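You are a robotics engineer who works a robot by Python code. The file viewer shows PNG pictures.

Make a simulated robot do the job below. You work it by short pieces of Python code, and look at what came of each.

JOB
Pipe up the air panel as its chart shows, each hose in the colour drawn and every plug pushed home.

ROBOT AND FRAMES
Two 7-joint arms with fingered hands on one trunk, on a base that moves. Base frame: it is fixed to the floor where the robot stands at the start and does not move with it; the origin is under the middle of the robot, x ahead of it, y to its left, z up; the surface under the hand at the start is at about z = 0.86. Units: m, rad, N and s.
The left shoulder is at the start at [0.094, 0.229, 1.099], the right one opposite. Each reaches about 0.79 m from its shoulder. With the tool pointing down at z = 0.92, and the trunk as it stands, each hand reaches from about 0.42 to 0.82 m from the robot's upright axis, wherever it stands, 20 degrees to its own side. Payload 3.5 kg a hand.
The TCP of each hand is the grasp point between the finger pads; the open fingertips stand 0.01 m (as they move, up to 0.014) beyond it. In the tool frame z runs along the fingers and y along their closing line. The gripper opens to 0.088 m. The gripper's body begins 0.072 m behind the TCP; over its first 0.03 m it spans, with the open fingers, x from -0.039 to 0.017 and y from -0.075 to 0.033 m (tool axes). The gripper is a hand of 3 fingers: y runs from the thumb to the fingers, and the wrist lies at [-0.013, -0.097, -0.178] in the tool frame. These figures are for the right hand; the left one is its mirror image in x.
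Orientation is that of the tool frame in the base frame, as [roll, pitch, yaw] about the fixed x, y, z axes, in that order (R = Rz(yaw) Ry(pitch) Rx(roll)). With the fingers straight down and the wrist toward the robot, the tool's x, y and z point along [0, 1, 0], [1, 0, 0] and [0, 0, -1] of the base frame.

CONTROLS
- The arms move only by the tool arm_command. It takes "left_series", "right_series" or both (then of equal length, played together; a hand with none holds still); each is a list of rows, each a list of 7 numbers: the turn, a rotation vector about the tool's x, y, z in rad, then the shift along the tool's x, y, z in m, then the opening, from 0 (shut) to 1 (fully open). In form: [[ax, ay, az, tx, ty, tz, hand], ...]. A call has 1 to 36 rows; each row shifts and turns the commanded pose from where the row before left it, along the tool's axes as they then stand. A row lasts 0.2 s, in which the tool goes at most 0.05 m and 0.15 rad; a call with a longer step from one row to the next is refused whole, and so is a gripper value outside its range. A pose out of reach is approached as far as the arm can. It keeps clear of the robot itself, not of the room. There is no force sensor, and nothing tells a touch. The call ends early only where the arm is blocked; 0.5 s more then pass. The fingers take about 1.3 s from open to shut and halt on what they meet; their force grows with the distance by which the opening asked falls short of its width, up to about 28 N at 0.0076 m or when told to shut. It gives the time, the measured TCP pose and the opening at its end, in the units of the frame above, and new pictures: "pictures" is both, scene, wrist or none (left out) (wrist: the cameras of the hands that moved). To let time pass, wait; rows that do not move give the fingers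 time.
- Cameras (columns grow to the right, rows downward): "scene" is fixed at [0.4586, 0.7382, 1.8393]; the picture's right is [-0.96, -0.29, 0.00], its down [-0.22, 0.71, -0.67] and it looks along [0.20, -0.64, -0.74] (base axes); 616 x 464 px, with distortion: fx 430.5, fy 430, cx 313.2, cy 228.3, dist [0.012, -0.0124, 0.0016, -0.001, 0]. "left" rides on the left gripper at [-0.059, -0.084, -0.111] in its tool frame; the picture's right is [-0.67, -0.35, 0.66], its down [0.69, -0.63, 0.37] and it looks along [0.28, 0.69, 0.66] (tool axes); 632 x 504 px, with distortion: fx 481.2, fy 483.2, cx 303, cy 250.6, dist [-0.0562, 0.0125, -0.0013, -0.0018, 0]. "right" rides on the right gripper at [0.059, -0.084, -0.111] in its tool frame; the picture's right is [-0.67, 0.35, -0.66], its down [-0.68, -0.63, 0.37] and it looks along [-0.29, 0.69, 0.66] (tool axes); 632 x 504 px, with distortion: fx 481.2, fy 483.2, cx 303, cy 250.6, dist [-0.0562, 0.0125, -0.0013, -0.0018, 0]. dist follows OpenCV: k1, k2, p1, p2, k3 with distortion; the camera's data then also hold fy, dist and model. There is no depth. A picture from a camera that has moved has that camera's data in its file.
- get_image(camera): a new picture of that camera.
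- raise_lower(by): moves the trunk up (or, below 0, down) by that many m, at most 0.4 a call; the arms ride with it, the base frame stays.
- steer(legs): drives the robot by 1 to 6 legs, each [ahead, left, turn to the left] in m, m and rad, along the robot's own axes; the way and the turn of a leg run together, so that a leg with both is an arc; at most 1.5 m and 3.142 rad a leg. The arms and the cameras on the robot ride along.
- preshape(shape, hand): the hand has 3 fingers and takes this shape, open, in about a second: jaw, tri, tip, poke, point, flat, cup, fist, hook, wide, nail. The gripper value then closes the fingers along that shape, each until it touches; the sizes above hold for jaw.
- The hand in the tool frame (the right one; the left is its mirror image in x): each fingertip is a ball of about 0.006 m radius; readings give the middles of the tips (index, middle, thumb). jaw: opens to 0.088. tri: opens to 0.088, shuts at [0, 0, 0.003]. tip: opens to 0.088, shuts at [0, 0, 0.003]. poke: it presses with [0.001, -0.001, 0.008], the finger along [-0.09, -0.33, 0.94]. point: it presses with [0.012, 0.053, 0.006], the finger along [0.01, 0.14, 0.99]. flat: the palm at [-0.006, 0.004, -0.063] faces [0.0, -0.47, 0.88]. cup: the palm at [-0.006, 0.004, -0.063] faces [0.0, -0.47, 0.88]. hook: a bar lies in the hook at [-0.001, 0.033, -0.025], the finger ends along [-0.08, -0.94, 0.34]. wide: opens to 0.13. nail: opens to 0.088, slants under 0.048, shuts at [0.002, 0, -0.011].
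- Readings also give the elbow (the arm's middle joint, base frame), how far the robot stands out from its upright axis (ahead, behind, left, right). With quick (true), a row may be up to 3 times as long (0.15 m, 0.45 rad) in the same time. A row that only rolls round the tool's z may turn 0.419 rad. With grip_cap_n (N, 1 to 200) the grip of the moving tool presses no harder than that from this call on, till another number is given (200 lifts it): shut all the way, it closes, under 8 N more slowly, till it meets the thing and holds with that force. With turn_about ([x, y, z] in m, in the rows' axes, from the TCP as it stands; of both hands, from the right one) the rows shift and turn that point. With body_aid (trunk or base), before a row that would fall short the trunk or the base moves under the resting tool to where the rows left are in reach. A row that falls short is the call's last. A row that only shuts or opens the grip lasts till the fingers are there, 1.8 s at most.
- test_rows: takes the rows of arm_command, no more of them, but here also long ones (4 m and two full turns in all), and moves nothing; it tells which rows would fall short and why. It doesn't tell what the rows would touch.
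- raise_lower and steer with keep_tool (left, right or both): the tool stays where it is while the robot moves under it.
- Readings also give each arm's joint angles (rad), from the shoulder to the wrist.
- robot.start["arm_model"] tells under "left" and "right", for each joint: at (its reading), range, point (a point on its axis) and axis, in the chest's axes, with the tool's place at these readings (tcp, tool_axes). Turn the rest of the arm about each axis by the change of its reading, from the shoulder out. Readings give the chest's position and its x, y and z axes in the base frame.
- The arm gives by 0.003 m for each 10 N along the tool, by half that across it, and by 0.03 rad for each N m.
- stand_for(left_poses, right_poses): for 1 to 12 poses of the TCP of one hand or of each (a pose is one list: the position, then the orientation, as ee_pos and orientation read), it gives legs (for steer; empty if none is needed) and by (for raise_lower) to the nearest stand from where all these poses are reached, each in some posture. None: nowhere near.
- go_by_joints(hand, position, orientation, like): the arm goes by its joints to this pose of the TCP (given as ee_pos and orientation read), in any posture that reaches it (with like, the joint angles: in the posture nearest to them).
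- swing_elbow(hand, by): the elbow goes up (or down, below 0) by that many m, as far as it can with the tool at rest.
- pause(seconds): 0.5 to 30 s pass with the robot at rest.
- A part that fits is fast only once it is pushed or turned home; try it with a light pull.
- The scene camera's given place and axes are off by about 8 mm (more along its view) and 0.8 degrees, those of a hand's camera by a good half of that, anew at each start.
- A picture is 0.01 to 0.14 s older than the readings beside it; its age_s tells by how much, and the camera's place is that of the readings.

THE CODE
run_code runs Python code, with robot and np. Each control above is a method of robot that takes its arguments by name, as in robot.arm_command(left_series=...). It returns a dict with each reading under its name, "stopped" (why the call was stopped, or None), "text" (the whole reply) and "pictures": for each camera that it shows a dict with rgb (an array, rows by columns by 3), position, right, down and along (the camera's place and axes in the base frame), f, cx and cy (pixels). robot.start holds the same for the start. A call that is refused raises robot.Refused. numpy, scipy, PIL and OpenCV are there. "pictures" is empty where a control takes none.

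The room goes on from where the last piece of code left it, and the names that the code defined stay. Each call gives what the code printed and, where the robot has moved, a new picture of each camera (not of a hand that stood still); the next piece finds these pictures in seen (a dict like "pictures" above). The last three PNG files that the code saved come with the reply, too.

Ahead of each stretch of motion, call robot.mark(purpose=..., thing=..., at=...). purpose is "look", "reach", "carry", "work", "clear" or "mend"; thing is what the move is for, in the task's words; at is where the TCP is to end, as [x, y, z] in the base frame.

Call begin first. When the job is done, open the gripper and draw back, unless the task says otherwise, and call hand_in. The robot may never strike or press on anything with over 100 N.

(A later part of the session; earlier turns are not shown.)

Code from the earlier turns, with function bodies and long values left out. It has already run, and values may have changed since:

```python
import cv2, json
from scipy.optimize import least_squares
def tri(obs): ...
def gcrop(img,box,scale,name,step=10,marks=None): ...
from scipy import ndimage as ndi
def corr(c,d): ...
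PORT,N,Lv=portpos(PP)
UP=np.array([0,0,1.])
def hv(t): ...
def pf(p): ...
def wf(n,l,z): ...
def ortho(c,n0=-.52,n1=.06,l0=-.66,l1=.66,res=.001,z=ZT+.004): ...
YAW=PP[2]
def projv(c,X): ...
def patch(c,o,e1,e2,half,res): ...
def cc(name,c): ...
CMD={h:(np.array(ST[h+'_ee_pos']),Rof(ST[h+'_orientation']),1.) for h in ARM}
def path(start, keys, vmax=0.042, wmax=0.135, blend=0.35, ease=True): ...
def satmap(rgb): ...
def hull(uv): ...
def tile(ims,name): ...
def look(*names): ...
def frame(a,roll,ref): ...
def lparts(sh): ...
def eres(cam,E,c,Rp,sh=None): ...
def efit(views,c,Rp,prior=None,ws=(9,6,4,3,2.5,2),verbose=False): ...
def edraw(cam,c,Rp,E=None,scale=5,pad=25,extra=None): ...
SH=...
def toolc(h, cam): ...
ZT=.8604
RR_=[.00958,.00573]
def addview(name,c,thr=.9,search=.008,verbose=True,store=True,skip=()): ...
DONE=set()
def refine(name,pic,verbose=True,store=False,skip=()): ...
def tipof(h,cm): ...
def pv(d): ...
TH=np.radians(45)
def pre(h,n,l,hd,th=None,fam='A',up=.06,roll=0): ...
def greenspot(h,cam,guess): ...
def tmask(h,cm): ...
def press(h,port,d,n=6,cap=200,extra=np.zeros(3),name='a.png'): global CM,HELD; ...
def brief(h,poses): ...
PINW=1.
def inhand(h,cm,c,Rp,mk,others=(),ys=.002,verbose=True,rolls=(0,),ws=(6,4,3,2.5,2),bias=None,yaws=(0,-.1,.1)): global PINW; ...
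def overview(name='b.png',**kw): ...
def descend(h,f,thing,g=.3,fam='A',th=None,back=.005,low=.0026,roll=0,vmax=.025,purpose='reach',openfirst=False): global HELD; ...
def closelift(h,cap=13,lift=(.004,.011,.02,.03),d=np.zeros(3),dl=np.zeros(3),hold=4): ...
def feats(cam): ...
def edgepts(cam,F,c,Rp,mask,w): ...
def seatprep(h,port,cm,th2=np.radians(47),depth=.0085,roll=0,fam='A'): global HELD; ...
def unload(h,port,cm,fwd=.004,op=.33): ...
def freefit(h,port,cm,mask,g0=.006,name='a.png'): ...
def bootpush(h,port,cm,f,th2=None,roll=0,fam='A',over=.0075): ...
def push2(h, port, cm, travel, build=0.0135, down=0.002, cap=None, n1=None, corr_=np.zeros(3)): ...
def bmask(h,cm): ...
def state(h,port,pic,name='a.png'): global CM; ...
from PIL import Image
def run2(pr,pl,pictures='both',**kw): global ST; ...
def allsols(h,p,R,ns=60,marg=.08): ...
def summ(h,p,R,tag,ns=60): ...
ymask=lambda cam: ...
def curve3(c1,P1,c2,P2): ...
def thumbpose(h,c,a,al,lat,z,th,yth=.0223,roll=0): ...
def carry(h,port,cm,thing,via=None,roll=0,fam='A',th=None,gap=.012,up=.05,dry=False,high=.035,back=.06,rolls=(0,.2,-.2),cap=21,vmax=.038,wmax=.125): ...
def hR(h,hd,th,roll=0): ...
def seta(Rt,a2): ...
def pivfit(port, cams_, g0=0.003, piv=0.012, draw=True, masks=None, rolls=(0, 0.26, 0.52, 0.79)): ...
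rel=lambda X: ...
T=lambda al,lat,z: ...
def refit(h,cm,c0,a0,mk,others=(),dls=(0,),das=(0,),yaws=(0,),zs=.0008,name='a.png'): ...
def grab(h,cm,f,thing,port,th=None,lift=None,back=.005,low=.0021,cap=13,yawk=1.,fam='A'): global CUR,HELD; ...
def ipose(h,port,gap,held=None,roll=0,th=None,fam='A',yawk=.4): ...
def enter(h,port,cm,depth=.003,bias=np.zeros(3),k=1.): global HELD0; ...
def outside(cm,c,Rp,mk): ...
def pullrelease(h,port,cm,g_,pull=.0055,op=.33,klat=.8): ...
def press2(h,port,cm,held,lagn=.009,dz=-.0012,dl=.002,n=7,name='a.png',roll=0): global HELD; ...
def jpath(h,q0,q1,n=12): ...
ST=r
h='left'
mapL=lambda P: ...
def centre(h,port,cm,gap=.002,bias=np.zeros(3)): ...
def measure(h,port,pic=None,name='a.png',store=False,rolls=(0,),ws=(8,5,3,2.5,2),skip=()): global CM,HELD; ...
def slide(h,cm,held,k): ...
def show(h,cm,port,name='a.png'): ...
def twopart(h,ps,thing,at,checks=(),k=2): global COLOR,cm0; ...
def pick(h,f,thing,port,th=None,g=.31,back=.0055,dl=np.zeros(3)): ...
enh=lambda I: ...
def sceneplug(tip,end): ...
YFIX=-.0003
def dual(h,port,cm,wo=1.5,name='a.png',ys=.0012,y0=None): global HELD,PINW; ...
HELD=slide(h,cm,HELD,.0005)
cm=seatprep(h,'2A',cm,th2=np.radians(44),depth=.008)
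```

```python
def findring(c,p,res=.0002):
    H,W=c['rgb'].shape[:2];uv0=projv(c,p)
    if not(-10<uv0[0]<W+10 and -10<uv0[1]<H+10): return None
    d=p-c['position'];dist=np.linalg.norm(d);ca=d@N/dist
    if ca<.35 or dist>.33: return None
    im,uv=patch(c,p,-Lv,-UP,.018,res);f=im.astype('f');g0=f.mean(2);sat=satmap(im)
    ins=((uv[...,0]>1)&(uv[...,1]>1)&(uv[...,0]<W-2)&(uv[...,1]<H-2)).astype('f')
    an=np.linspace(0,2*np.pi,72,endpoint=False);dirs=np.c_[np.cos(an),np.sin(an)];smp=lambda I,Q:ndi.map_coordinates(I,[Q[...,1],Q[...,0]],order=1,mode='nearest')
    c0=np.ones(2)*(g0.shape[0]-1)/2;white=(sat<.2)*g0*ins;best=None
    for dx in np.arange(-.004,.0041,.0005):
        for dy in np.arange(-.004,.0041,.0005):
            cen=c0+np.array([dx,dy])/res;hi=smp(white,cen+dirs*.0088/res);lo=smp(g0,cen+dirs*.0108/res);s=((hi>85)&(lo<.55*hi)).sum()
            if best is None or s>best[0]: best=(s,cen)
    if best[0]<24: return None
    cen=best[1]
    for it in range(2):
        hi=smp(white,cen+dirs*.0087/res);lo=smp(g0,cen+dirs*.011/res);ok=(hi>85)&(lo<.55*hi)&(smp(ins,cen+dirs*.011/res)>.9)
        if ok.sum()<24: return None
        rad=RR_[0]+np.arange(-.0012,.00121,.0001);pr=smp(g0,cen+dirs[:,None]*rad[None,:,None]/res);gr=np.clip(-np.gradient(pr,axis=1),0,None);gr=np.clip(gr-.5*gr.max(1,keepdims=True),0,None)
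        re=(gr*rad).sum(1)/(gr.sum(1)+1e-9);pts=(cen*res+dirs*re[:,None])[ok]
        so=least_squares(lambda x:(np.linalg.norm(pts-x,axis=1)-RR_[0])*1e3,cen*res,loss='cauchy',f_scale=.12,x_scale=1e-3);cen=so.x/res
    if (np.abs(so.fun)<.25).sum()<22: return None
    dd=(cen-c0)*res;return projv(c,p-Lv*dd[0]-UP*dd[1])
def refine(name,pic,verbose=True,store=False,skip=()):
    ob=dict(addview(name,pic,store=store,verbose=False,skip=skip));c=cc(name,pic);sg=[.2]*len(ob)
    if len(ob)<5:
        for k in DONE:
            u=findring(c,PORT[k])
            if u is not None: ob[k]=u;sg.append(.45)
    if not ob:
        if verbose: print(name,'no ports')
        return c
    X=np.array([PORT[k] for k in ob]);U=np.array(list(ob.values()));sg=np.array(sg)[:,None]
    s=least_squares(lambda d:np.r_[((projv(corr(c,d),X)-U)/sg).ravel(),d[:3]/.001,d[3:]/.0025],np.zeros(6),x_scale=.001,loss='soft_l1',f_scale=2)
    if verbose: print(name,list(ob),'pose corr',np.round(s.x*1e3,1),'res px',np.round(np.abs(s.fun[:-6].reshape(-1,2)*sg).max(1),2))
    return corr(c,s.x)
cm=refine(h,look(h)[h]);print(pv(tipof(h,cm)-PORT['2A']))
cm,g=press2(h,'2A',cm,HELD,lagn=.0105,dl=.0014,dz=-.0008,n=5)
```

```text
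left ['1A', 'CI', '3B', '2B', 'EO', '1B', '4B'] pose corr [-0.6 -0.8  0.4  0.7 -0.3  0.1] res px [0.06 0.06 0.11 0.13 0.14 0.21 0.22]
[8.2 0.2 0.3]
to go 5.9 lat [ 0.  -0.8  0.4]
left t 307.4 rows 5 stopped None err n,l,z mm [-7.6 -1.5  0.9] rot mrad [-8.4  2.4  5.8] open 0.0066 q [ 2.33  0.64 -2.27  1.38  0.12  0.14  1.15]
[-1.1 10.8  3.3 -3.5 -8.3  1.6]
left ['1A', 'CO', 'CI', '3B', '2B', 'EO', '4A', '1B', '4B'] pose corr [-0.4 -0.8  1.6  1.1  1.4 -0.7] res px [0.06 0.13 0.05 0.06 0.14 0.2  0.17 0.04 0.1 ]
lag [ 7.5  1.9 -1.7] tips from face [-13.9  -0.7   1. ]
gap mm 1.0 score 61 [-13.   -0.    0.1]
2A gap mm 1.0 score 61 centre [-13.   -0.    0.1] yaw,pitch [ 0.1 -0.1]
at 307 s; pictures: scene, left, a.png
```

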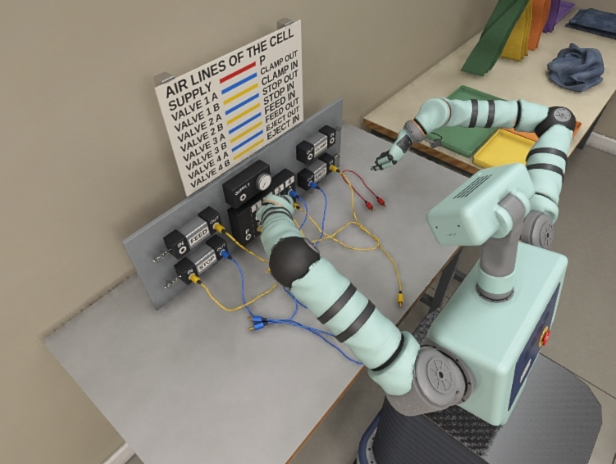

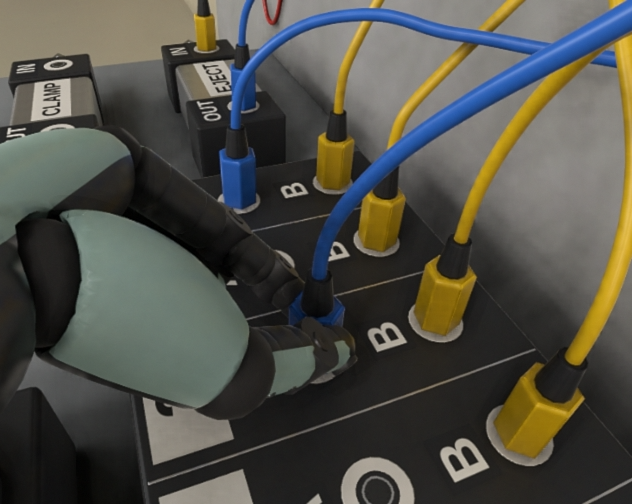

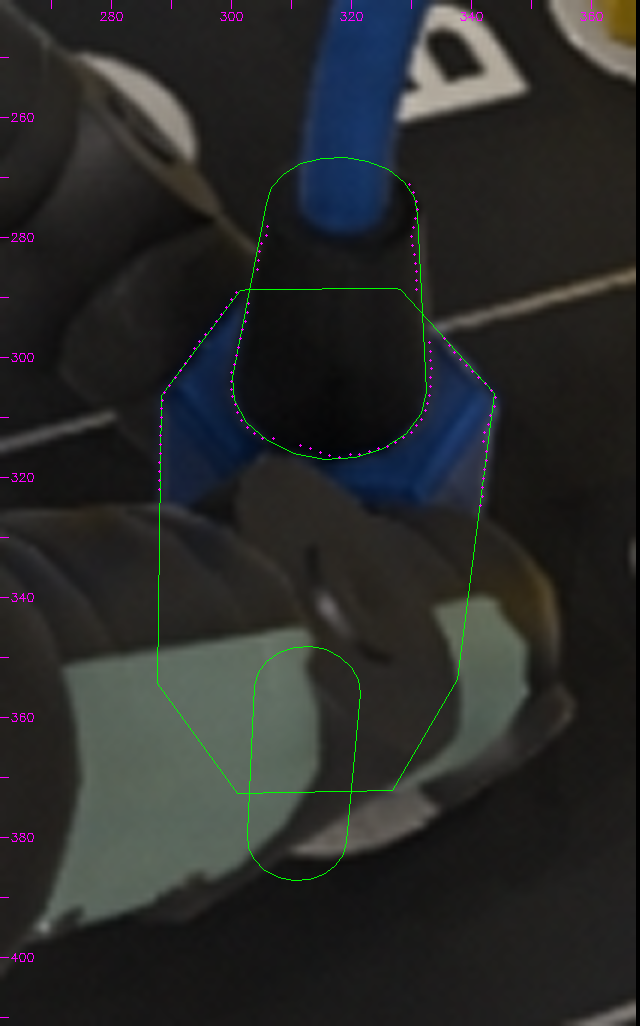

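```python
cm,g=press(h,'2A',.002,n=1,name=None)
if g[0]<.0013: cm,g=pullrelease(h,'2A',cm,g);YFIX=None
V=look('scene','right');gcrop(V['scene']['rgb'],(210,240,400,400),5,'b.png');gcrop(V['right']['rgb'],(60,0,380,330),3,'c.png');
```

```text
left t 307.9 rows 1 stopped None err n,l,z mm [-8.3 -0.2  2.1] rot mrad [-9.   2.4  4.4] open 0.0066 q [ 2.33  0.64 -2.27  1.37  0.12  0.15  1.15]
[-1.1 10.8  3.3 -3.5 -8.3  1.6]
left ['1A', 'CO', 'CI', '3B', '2B', 'EO', '4A', '1B', '4B'] pose corr [-0.7 -2.2  1.1 -0.   0.4 -0.9] res px [0.13 0.04 0.11 0.27 0.25 0.35 0.21 0.49 0.19]
lag [ 8.5  1.9 -1.8] tips from face [-12.9  -0.7   1.1]
gap mm 1.0 score 62 [-13.   -0.    0.1]
left t 309.0 rows 3 stopped None err n,l,z mm [ 3.1  1.  -0.5] rot mrad [-5.9  9.4  0.1] open 0.006 q [ 2.35  0.66 -2.27  1.43  0.14  0.1   1.16]
[-0.1 11.   4.  -1.9 -9.   2.3]
pull lag [-2.5 -0.1  0.3]
gap mm 0.6 score 52 [-12.6  -0.    0. ]
left t 310.4 rows 1 stopped None err n,l,z mm [ 0.4  1.9 -0.7] rot mrad [-3.6  9.4  0.8] open 0.0307 q [ 2.35  0.66 -2.27  1.43  0.14  0.1   1.16]
[  0.   20.4   2.6   0.3 -20.6   1.7]
gap mm 0.4 score 71 [-12.4   0.1  -0.1]
at 310 s; pictures: scene, left, a.png, b.png, c.png
```

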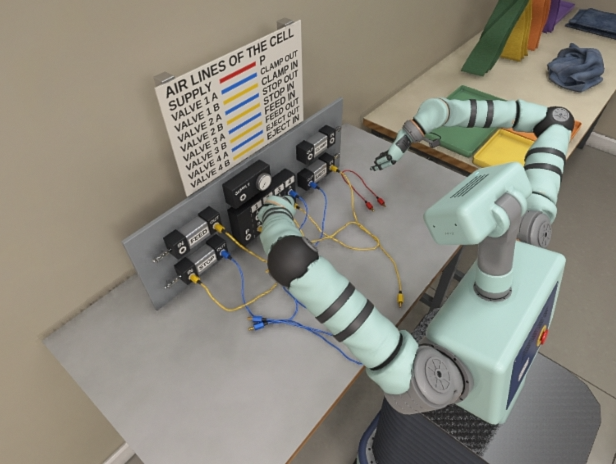

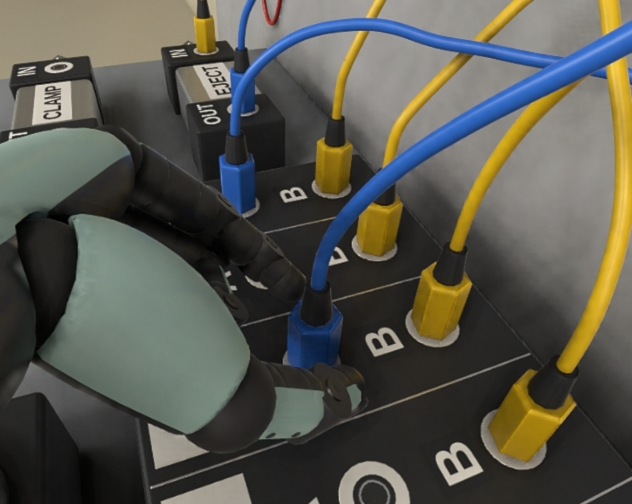

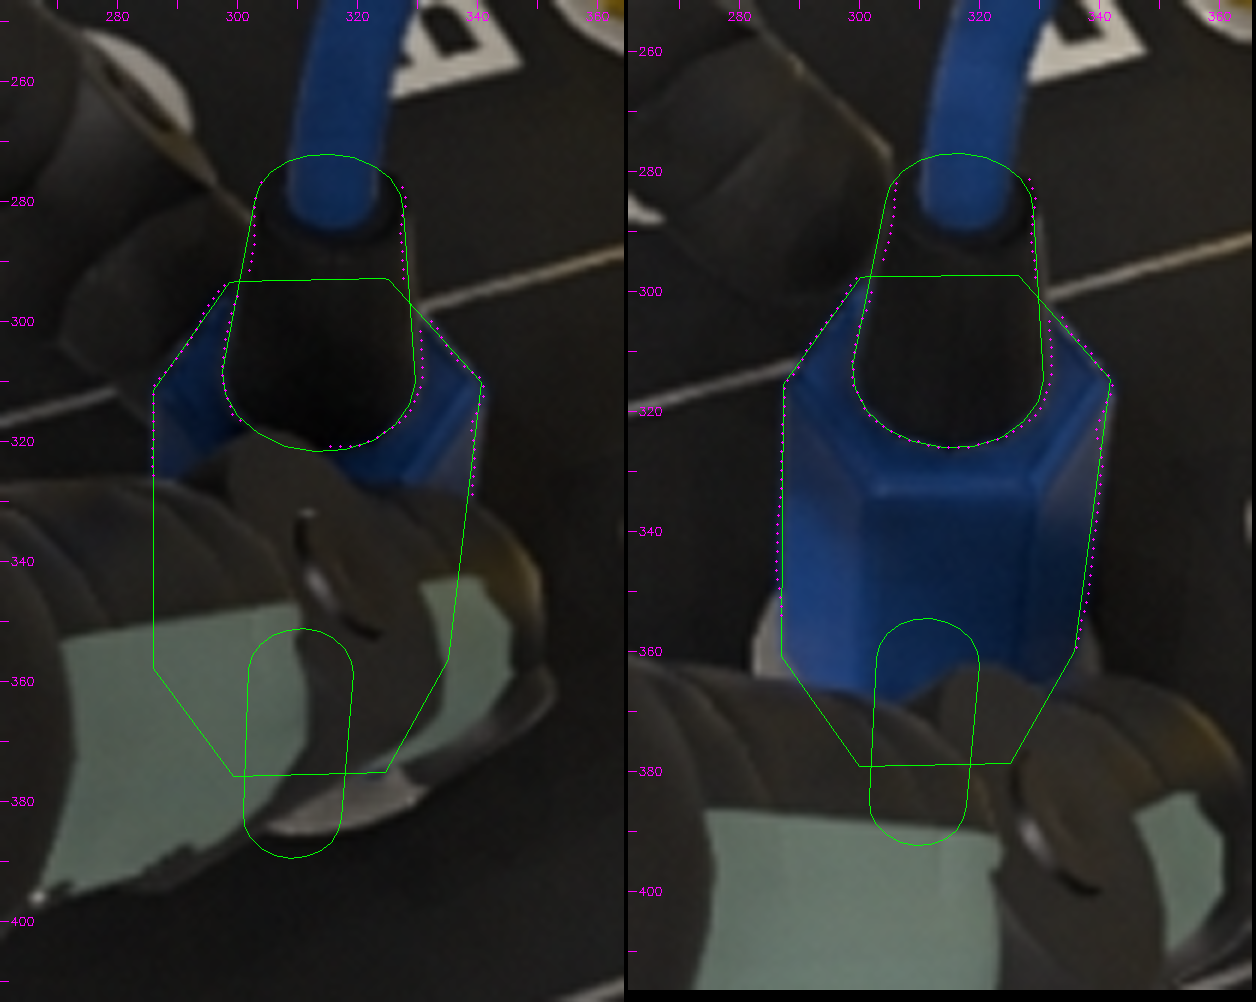

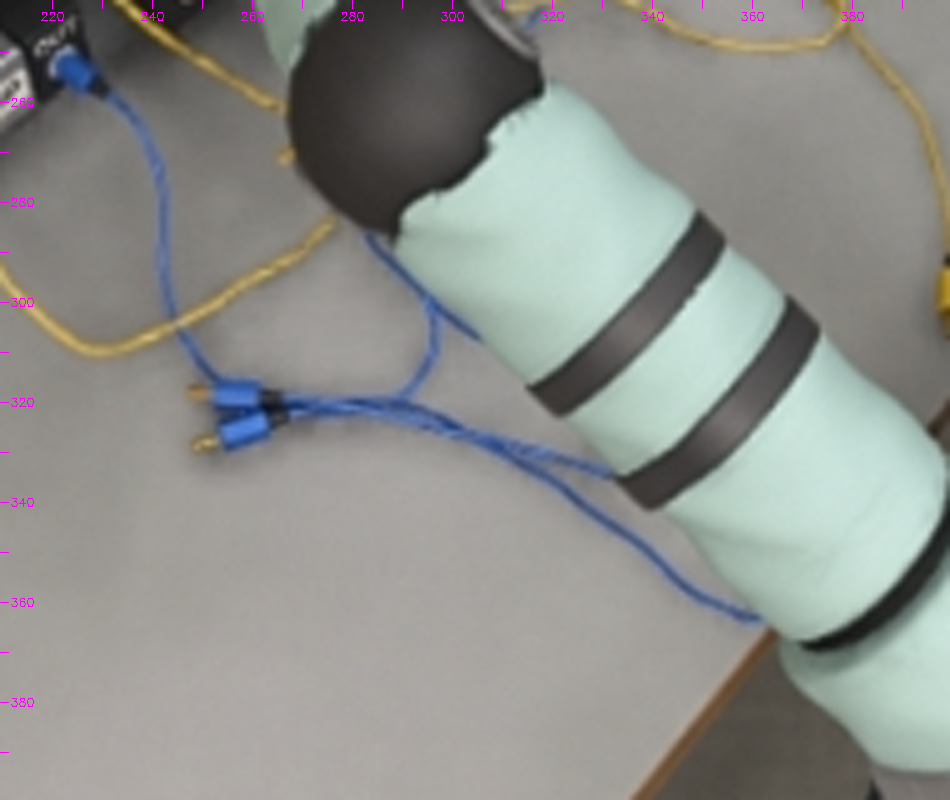

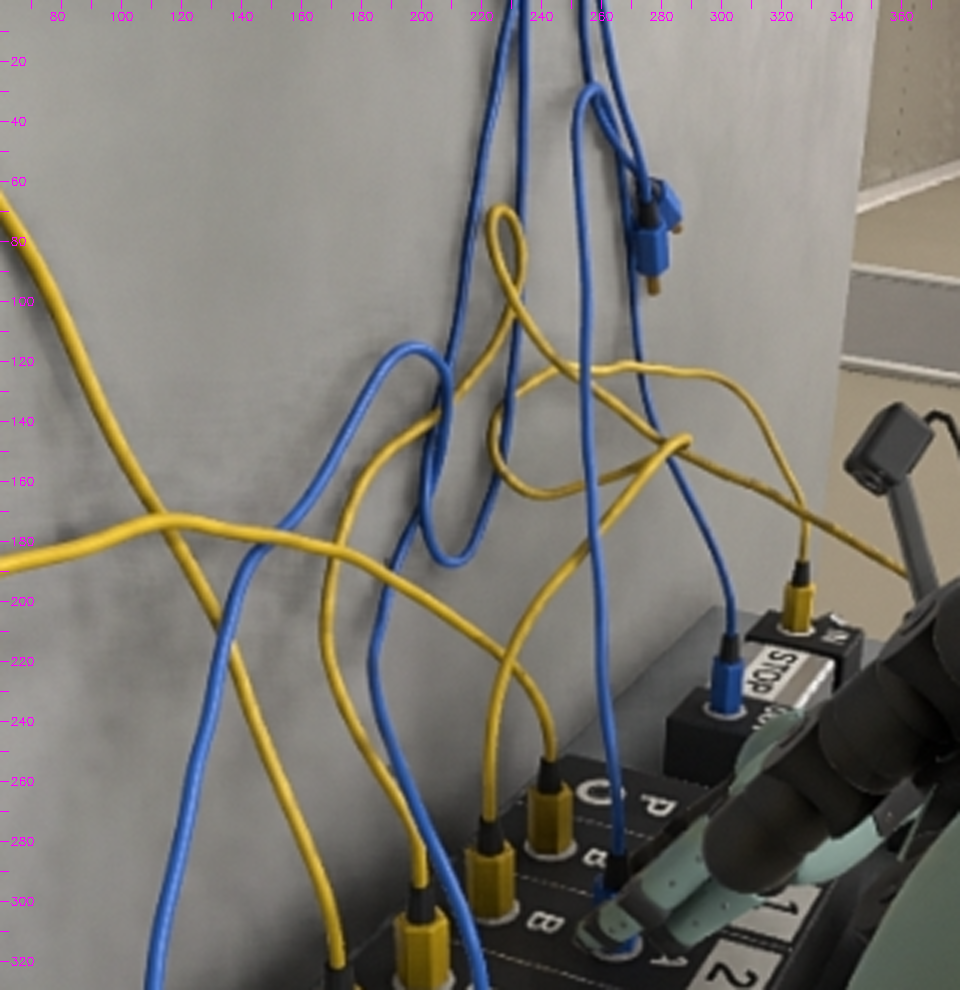

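```python
cs=cc('scene',V['scene']);cr=refine('right',V['right'])
for nm,a_,b_ in (('A tip',(248.3,318),(277.3,96)),('A body',(256.5,318.6),(277,82)),('B tip',(249,328.6),(285.3,75.5)),('B body',(258.3,325.4),(282,66))):
    X,e=tri([(cs,a_),(cr,b_)]);print(nm,pf(X),e)
A4=sceneplug((248.3,318),(267,319.5));B4_=sceneplug((249,328.6),(267,322))
for hd in (50,70):
    summ(h,*pre(h,-.2,.27,hd,up=0),f'B4 {hd}',40)
```

```text
right ['P', '3A', 'CO'] pose corr [ 0.5  0.4 -0.1 -0.4 -0.3 -1.3] res px [0.05 0.04 0.02]
A tip [-0.1619  0.2541  0.8661] [array([-0.2, -0.2]), array([-0.2, -0.5])]
A body [-0.1814  0.2431  0.8694] [array([-0.1, -0.1]), array([-0.1, -0.2])]
B tip [-0.1863  0.2749  0.8679] [array([-0.1, -0.1]), array([-0.1, -0.4])]
B body [-0.2001  0.2545  0.8708] [array([0.1, 0.1]), array([0.1, 0.2])]
[-0.185   0.2403  0.8684] 34.744793323446686
[-0.1986  0.2525  0.8684] 63.13420469379153
B4 50 14
    [ 0.83  1.29 -0.74  2.42  0.85 -1.64  0.85] [-0.47  0.5   1.  ]
    [-0.92  2.48  0.82  2.31  0.68 -1.21  1.44] [-0.44  0.43  1.2 ]
    [ 2.28  1.24 -2.49  2.42  0.58 -1.3   1.63] [-0.4   0.42  1.22]
B4 70 5
    [ 1.09  1.14 -0.98  2.34  1.12 -2.21  1.42] [-0.41  0.46  1.  ]
    [ 1.42  1.24 -1.37  2.35  1.14 -2.05  1.57] [-0.4   0.46  1.07]
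    [ 1.68  1.25 -1.68  2.35  1.13 -1.94  1.66] [-0.39  0.45  1.12]
at 310 s; pictures: none, as the robot has not moved
```

```python
p,R,_=CMD[h];pp,Rp_=pre(h,-.185,.245,33,TH,up=.06)
keys=[(p-.025*N+.045*UP,R,.33),(wf(-.15,.08,1.06),hR(h,10,45),.33),(pp+.05*UP-.015*Lv,Rp_,.33),(pp,Rp_,.33)]
ps=path(CMD[h],keys,blend=.5,wmax=.145);t=brief(h,path(CMD[h],keys+[(pp-.06*UP,Rp_,.33)],blend=.5,vmax=.06,wmax=.2));print(len(ps),t)
if 'every row' in t:
    r=twopart(h,ps,'plug of the third blue hose',pp-.06*UP,[('2A','blue'),('4A','blue')])
```

```text
11 every row is in reach
left t 311.2 rows 2 stopped None err n,l,z mm [ 0.   0.9 -2.4] rot mrad [-1.8 -0.6 -2. ] open 0.031 q [ 2.54  0.72 -2.35  1.6   0.18  0.07  1.22]
2A gap mm 0.6 score 84 centre [-12.6   0.1   0. ] yaw,pitch [-0.2 -0. ]
4A gap mm 1.1 score 54 centre [-13.1   0.6  -0.2] yaw,pitch [-1.2  0.4]
left t 314.1 rows 9 stopped None err n,l,z mm [ 1.9 -0.8  0.6] rot mrad [ 2.7 -5.4 -2.2] open 0.0311 q [ 2.26  1.53 -2.21  2.42  0.67 -0.91  0.94]
at 314 s; pictures: scene, left, b.png
```

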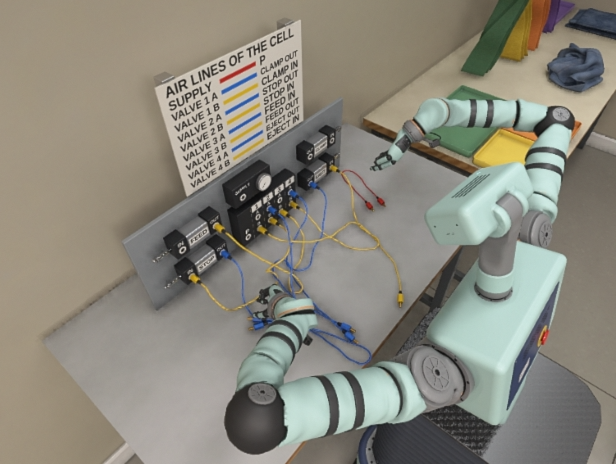

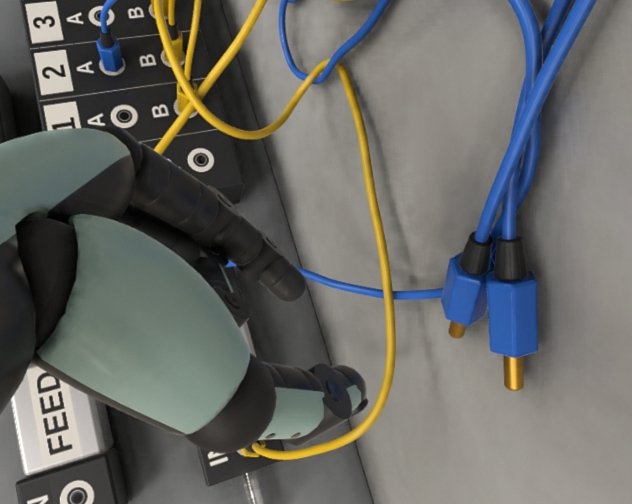

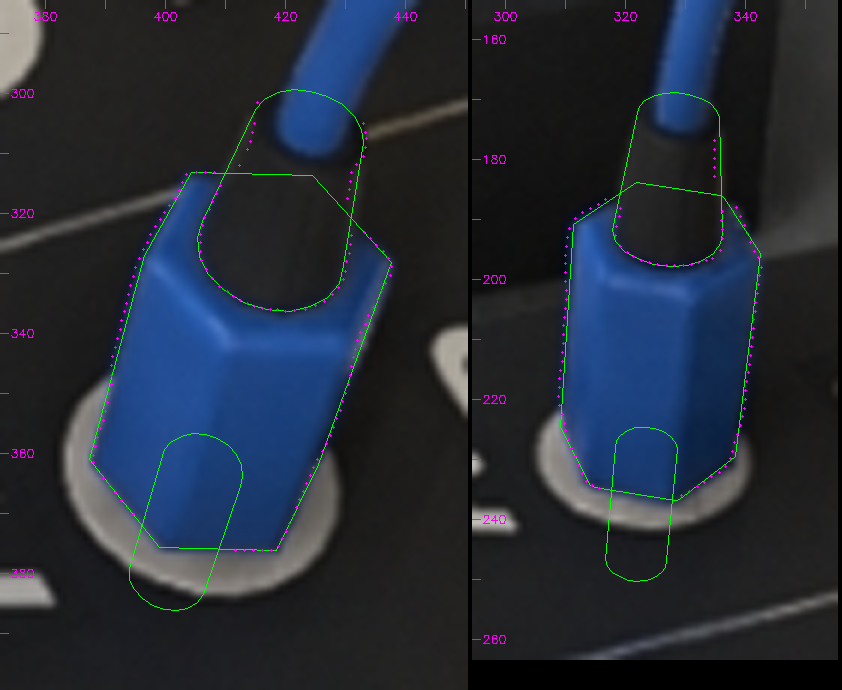

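```python
import inspect, time
pk=look('scene','left','right');cs=cc('scene',pk['scene']);cmL=refine('left',pk['left'])
Image.fromarray(cv2.resize(pk['left']['rgb'],None,fx=2,fy=2,interpolation=cv2.INTER_CUBIC)).save('a.png')
Image.fromarray(ortho(cs)).save('b.png')
gcrop(pk['left']['rgb'],(400,180,600,420),5,'c.png')
```

```text
left ['P', '1A', '3A', 'FI'] pose corr [ 0.1  0.   0.7  0.8  0.3 -0.4] res px [0.05 0.01 0.04 0.03]
at 314 s; pictures: a.png, b.png, c.png
```

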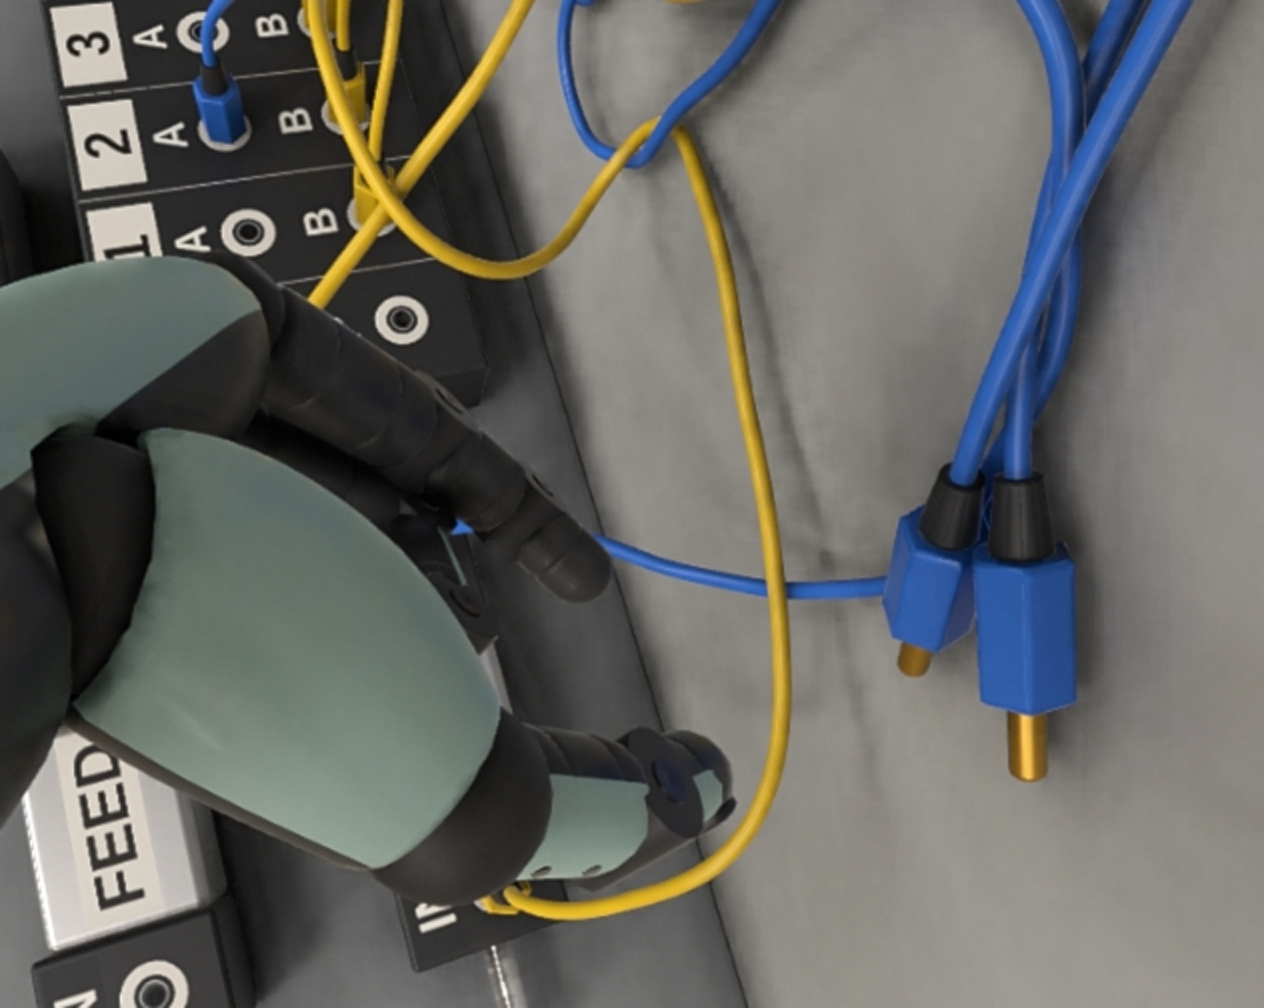

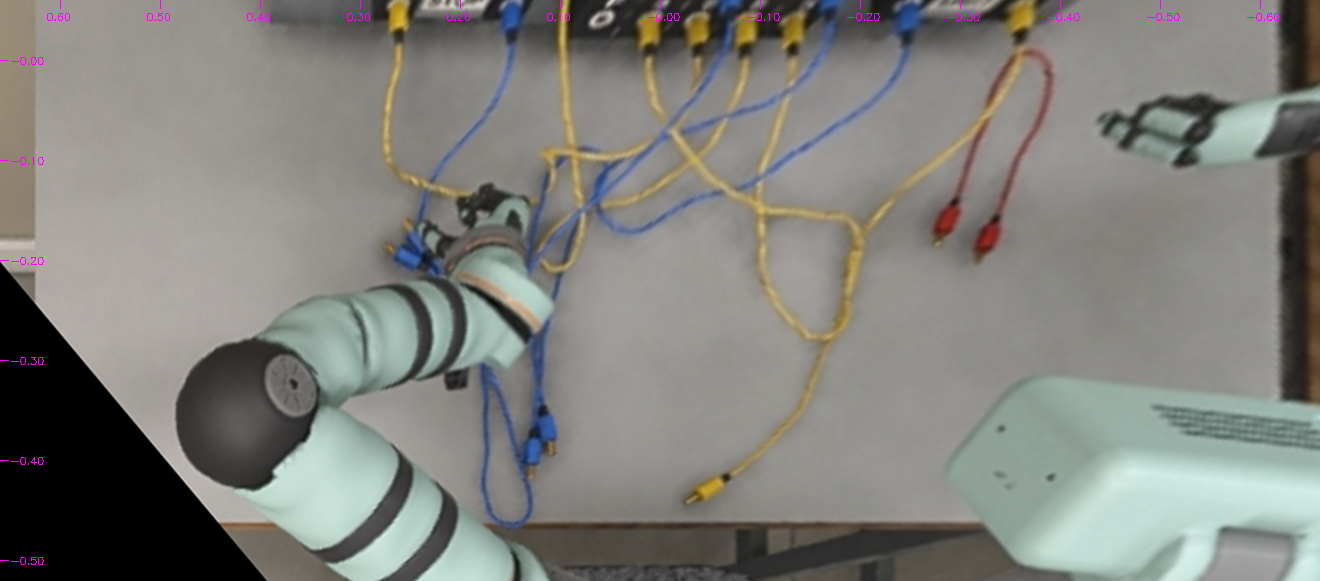

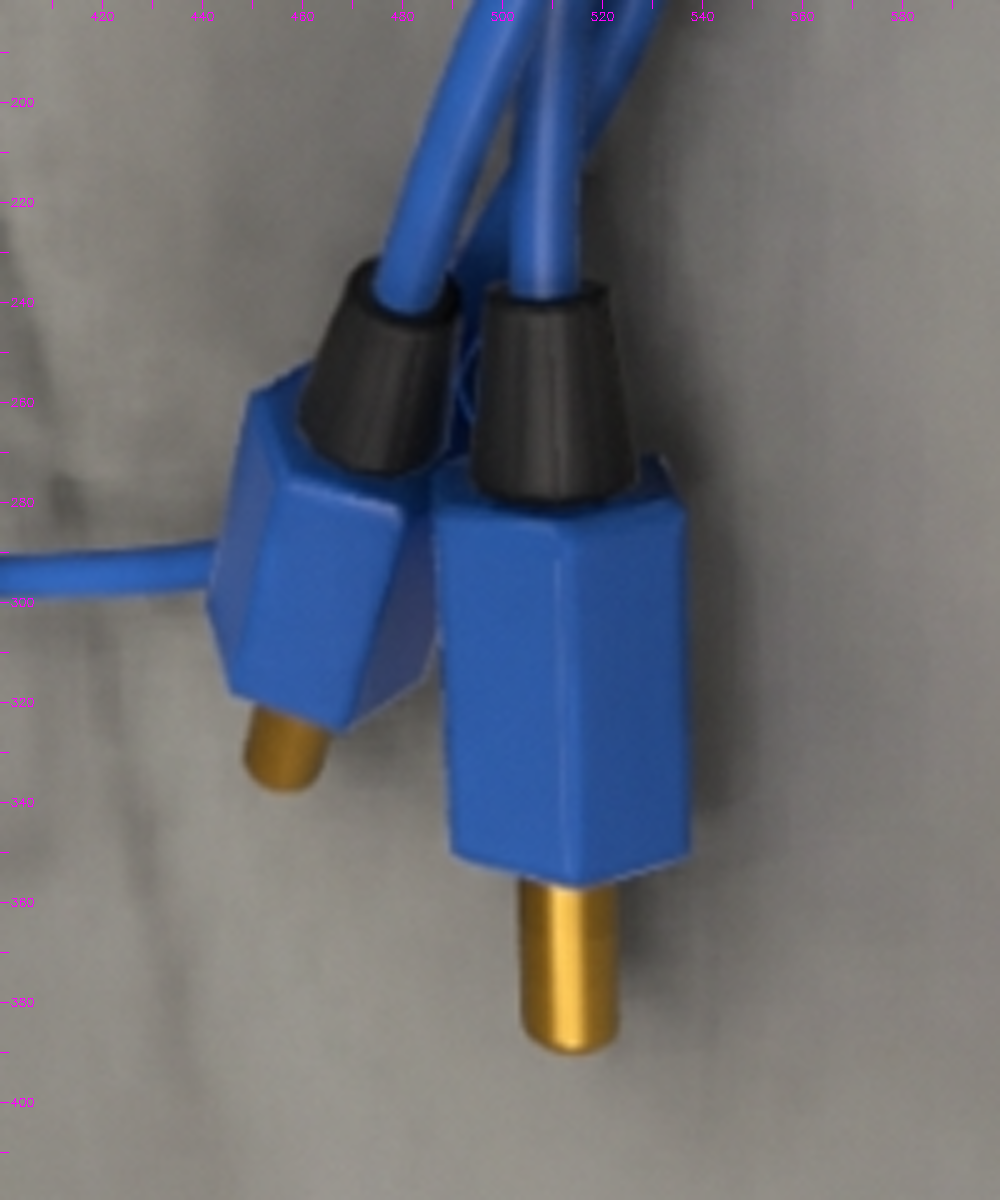

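```python
COLOR='blue';h='left'
cmR=refine('right',pk['right'])
def freefit(views,c0,a0,zs=.003,rolls=(0,.35,.7),pit=(0,),ws=(6,4,3,2.5,2)):
    best=None
    for ro in rolls:
      for pt in pit:
        a=a0*np.cos(pt)+UP*np.sin(pt)
        f=efit(views,c0,frame(a,ro,UP),prior=lambda c,a_:[(c[2]-c0[2])/zs],ws=ws);sc=sum(np.sum(np.exp(-(eres(v[0],E,f[0],f[1])/.5)**2)*E['w']) for v,E in zip(views,f[2]) if E['n'])
        if best is None or sc>best[0]: best=(sc,f)
    f=best[1];a=f[1][:,0];print('score',round(best[0]),pf(f[0]),'heading %.1f pitch %.1f'%((np.degrees(np.arctan2(a[1],a[0])-YAW)+180)%360-180,np.degrees(np.arcsin(a[2]))),'tip z %.4f'%(f[0]+a*.0266)[2]);return f
fA=freefit([(cmL,None,1)],wf(-.182,.243,.871),hv(np.radians(30)+YAW),pit=(-.1,-.25,-.35))
fB=freefit([(cmL,None,1)],wf(-.200,.2545,.871),hv(np.radians(56)+YAW),pit=(0,-.1,-.2))
tile([edraw(cmL,fA[0],fA[1],fA[2][0],5,30),edraw(cmL,fB[0],fB[1],fB[2][0],5,30)],'a.png')
def over(cam,fs,box,scale):
    im=gcrop(cam['rgb'],box,scale,None);x0,y0=max(int(box[0]),0),max(int(box[1]),0)
    for f in fs:
        for X in lparts(SH): cv2.polylines(im,[((hull(projv(cam,f[0]+X@f[1].T))-[x0,y0]+.5)*scale).astype(np.int32)],True,(0,255,0),1)
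    return im
u=projv(cs,fA[0]);u2=projv(cmR,fA[0]);print(u,u2)
box=(u[0]-25,u[1]-25,u[0]+25,u[1]+25)
ims=[gcrop(cs['rgb'],box,12,None),over(cs,[fA,fB],box,12)]
tile(ims,'b.png')
Image.fromarray(cv2.resize(pk['right']['rgb'],None,fx=2,fy=2,interpolation=cv2.INTER_CUBIC)).save('c.png')
```

```text
right ['P', '1A', '3A', 'CO'] pose corr [-0.7 -0.  -0.1  0.  -1.   0.6] res px [0.06 0.04 0.03 0.01]
score 117 [-0.1814  0.2422  0.8684] heading 32.2 pitch -6.3 tip z 0.8655
score 178 [-0.1981  0.254   0.8672] heading 61.6 pitch 0.1 tip z 0.8673
[256.7086 318.5186] [275.6383  81.9029]
at 314 s; pictures: a.png, b.png, c.png
```

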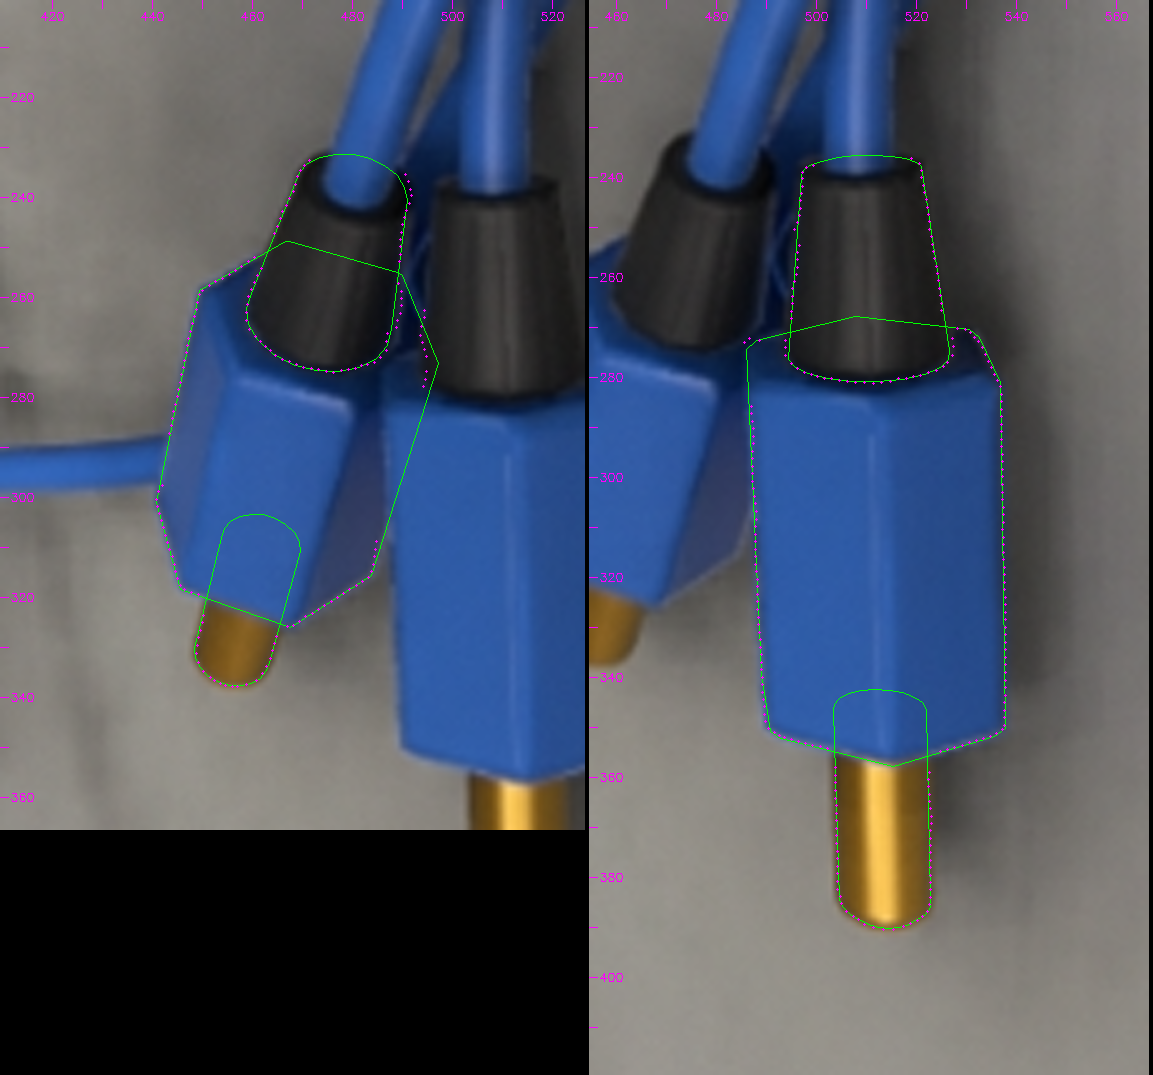

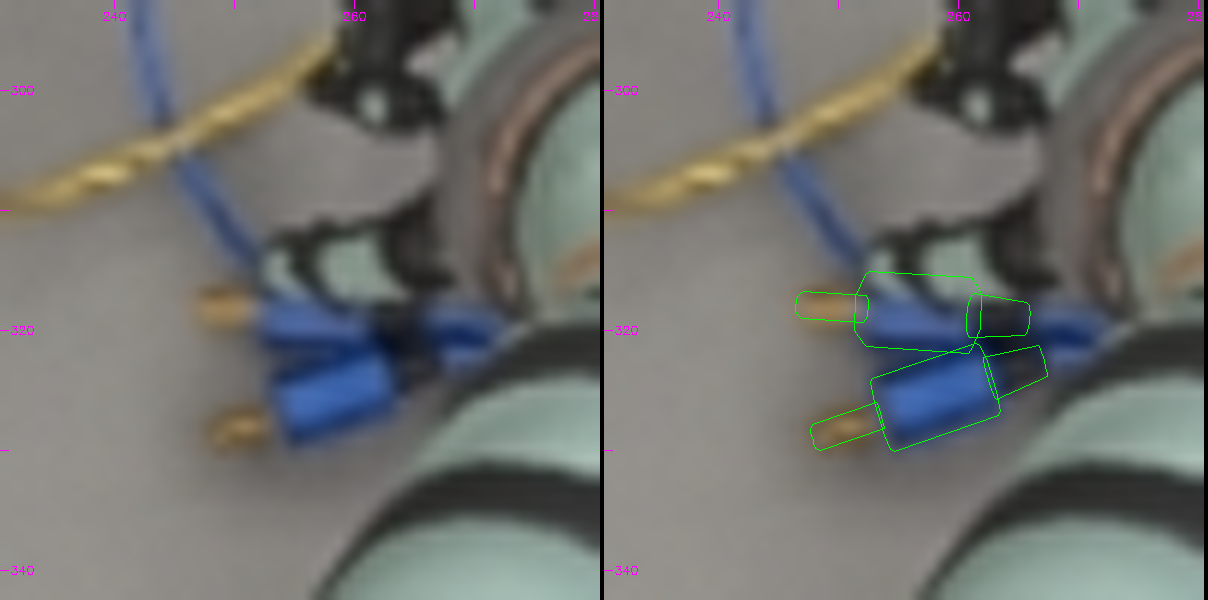

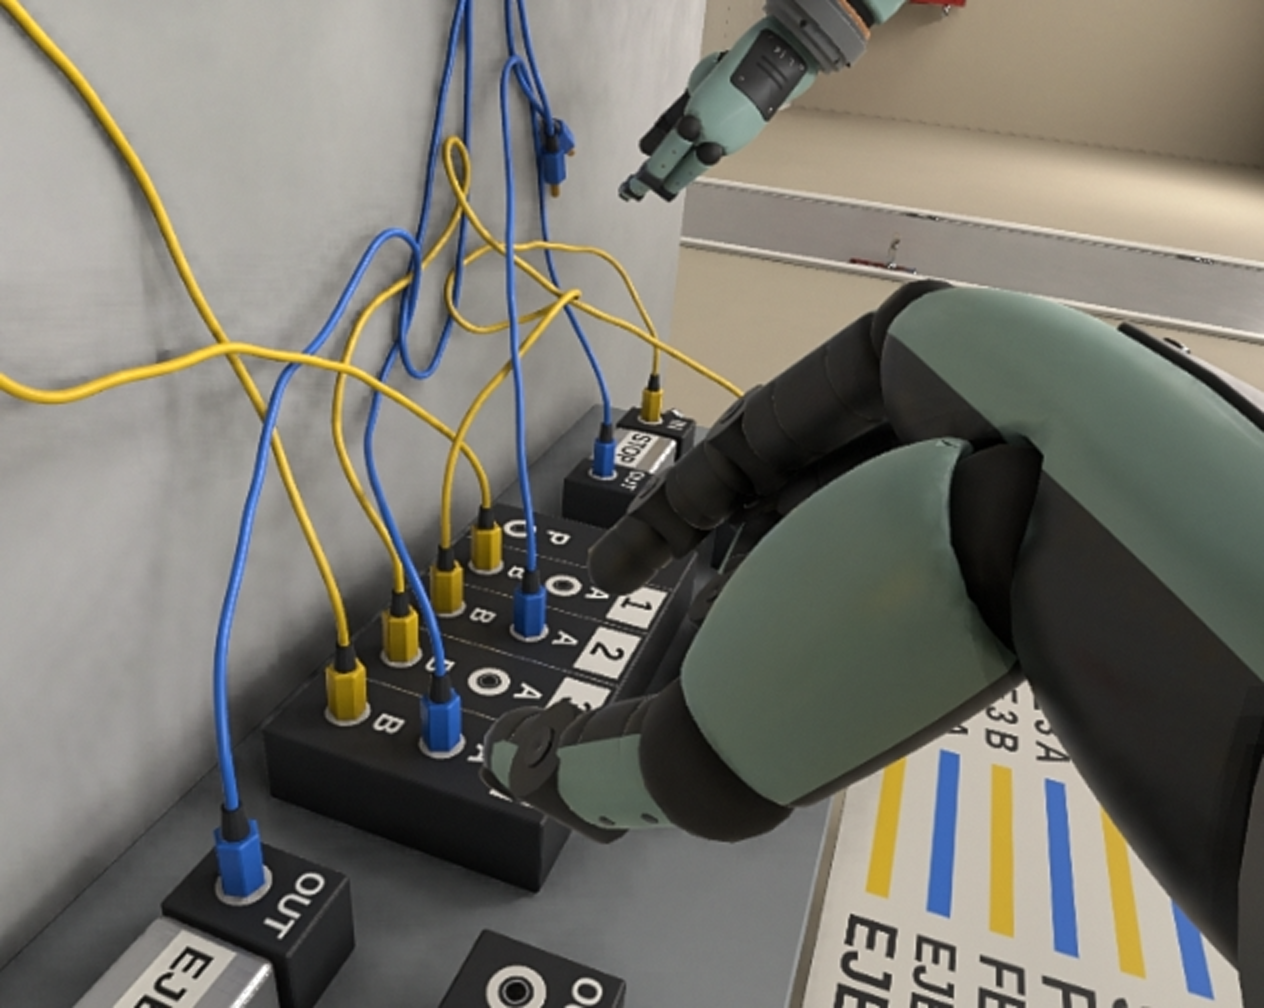

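```python
def along(cam,f,k):
    d=f[0]-cam['position'];d/=np.linalg.norm(d);return (f[0]-k*d,f[1])
box=(255,45,305,105)
tile([gcrop(cmR['rgb'],box,11,None),over(cmR,[fA,fB],box,11)],'a.png')
tile([over(cmR,[along(cmL,fA,k),along(cmL,fB,k2)],box,9) for k,k2 in ((.004,.006),(.007,.012),(.01,.018))],'b.png')
for k in (0,.004,.007,.01,.012,.018): print(k,pf(along(cmL,fA,k)[0]),pf(along(cmL,fB,k)[0]))
```

```text
0 [-0.1814  0.2422  0.8684] [-0.1981  0.254   0.8672]
0.004 [-0.1848  0.2424  0.8706] [-0.2013  0.2538  0.8696]
0.007 [-0.1873  0.2425  0.8722] [-0.2037  0.2537  0.8714]
0.01 [-0.1898  0.2426  0.8739] [-0.2061  0.2536  0.8732]
0.012 [-0.1914  0.2427  0.875 ] [-0.2077  0.2536  0.8744]
0.018 [-0.1965  0.2429  0.8782] [-0.2125  0.2534  0.878 ]
at 314 s; pictures: a.png, b.png
```

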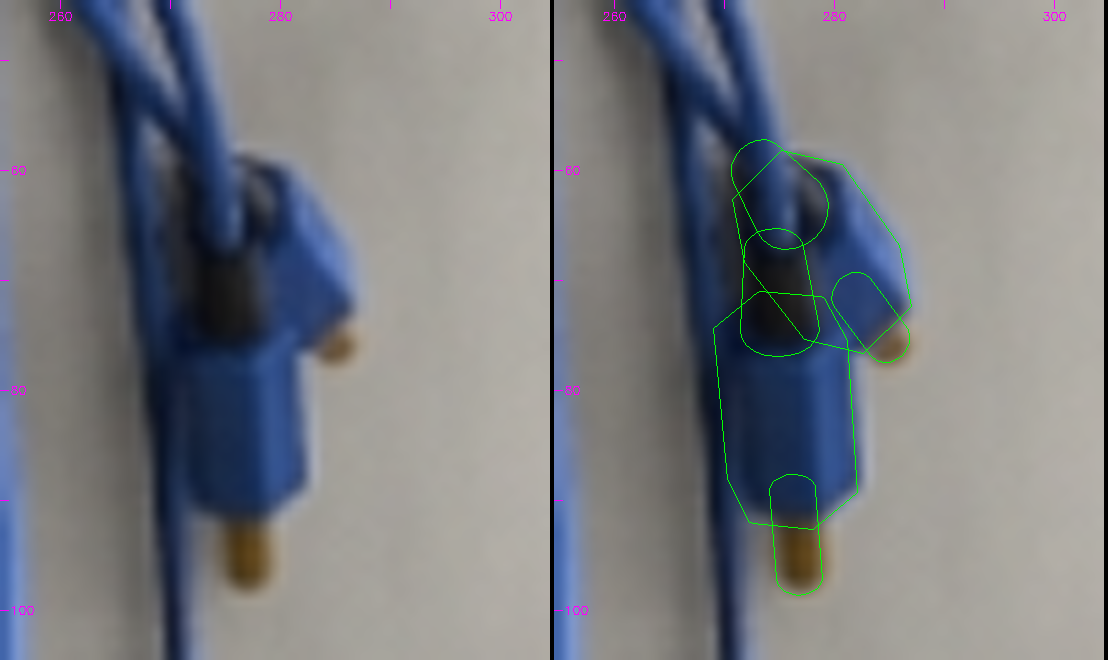

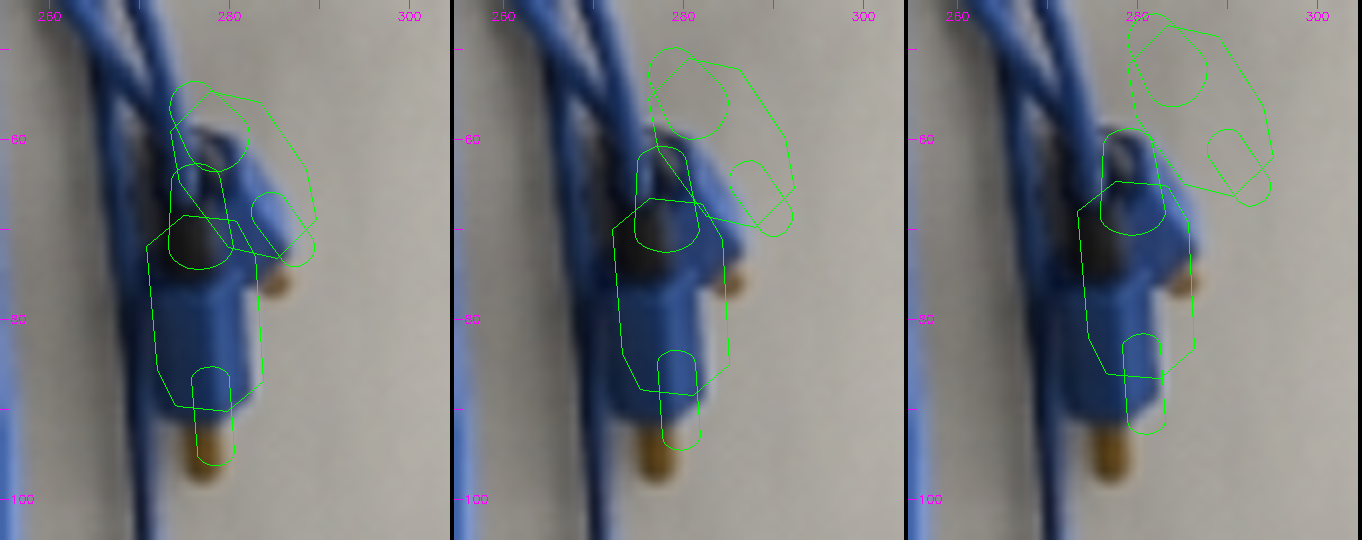

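```python
P2=[(296,178),(280,140),(273,115),(270.3,100),(268.3,80),(266,60),(262.5,45),(257,30)]
X3=curve3(cmL,[(310,274),(350,288),(400,296),(420,294),(438,291)],cmR,P2)
X4=curve3(cmL,[(494,228),(505,213),(519,200),(530,180)],cmR,P2)
aB=fB[1][:,0].copy();aB[2]=0;aB/=np.linalg.norm(aB);sB=np.cross(UP,aB)
inB=lambda X:np.round(np.c_[(X-fB[0])@aB,(X-fB[0])@sB,X[:,2]-ZT]*1e3,1)
print(inB(X3));print(inB(X4));print(inB(np.array([fA[0]+fA[1][:,0]*k for k in (-.0236,-.012,0,.012,.0266)])))
tile([gcrop(cmR['rgb'],(235,0,315,150),7,None),gcrop(cmL['rgb'],(470,0,620,240),4.4,None)],'a.png')
print(robot.pause.__doc__ if False else '', ST.get('left_fingertips'), ST.get('left_opening'))
```

```text
[310 274] [-0.1033  0.2103  0.8981] 0.1
[350 288] [-0.1154  0.2236  0.8849] 0.0
[400 296] [-0.1354  0.2351  0.8714] 0.1
[420 294] [-0.1458  0.2374  0.8674] 0.1
[438 291] [-0.1549  0.2388  0.8642] 0.1
[494 228] [-0.1982  0.2271  0.862 ] 0.2
[505 213] [-0.2054  0.2246  0.8618] 0.0
[519 200] [-0.212   0.2231  0.8607] 0.2
[530 180] [-0.2188  0.2196  0.8603] 0.1
[[   6.7 -104.1   37.7]
 [  12.6  -87.2   24.5]
 [  13.2  -64.1   11. ]
 [  10.3  -53.9    7. ]
 [   7.2  -45.2    3.8]]
[[-23.7 -12.7   1.6]
 [-29.3  -7.5   1.4]
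 [-33.8  -2.4   0.3]
 [-40.1   1.9  -0.1]]
[[-22.8  -8.7  10.5]
 [-12.8 -14.4   9.3]
 [ -2.4 -20.2   8. ]
 [  8.  -26.1   6.7]
 [ 20.7 -33.2   5.1]]
 [[0.0, 0.0204, 0.0026], [0.0066, -0.002, -0.0393], [0.0003, -0.0206, 0.0017]] 0.0311
at 314 s; pictures: a.png
```

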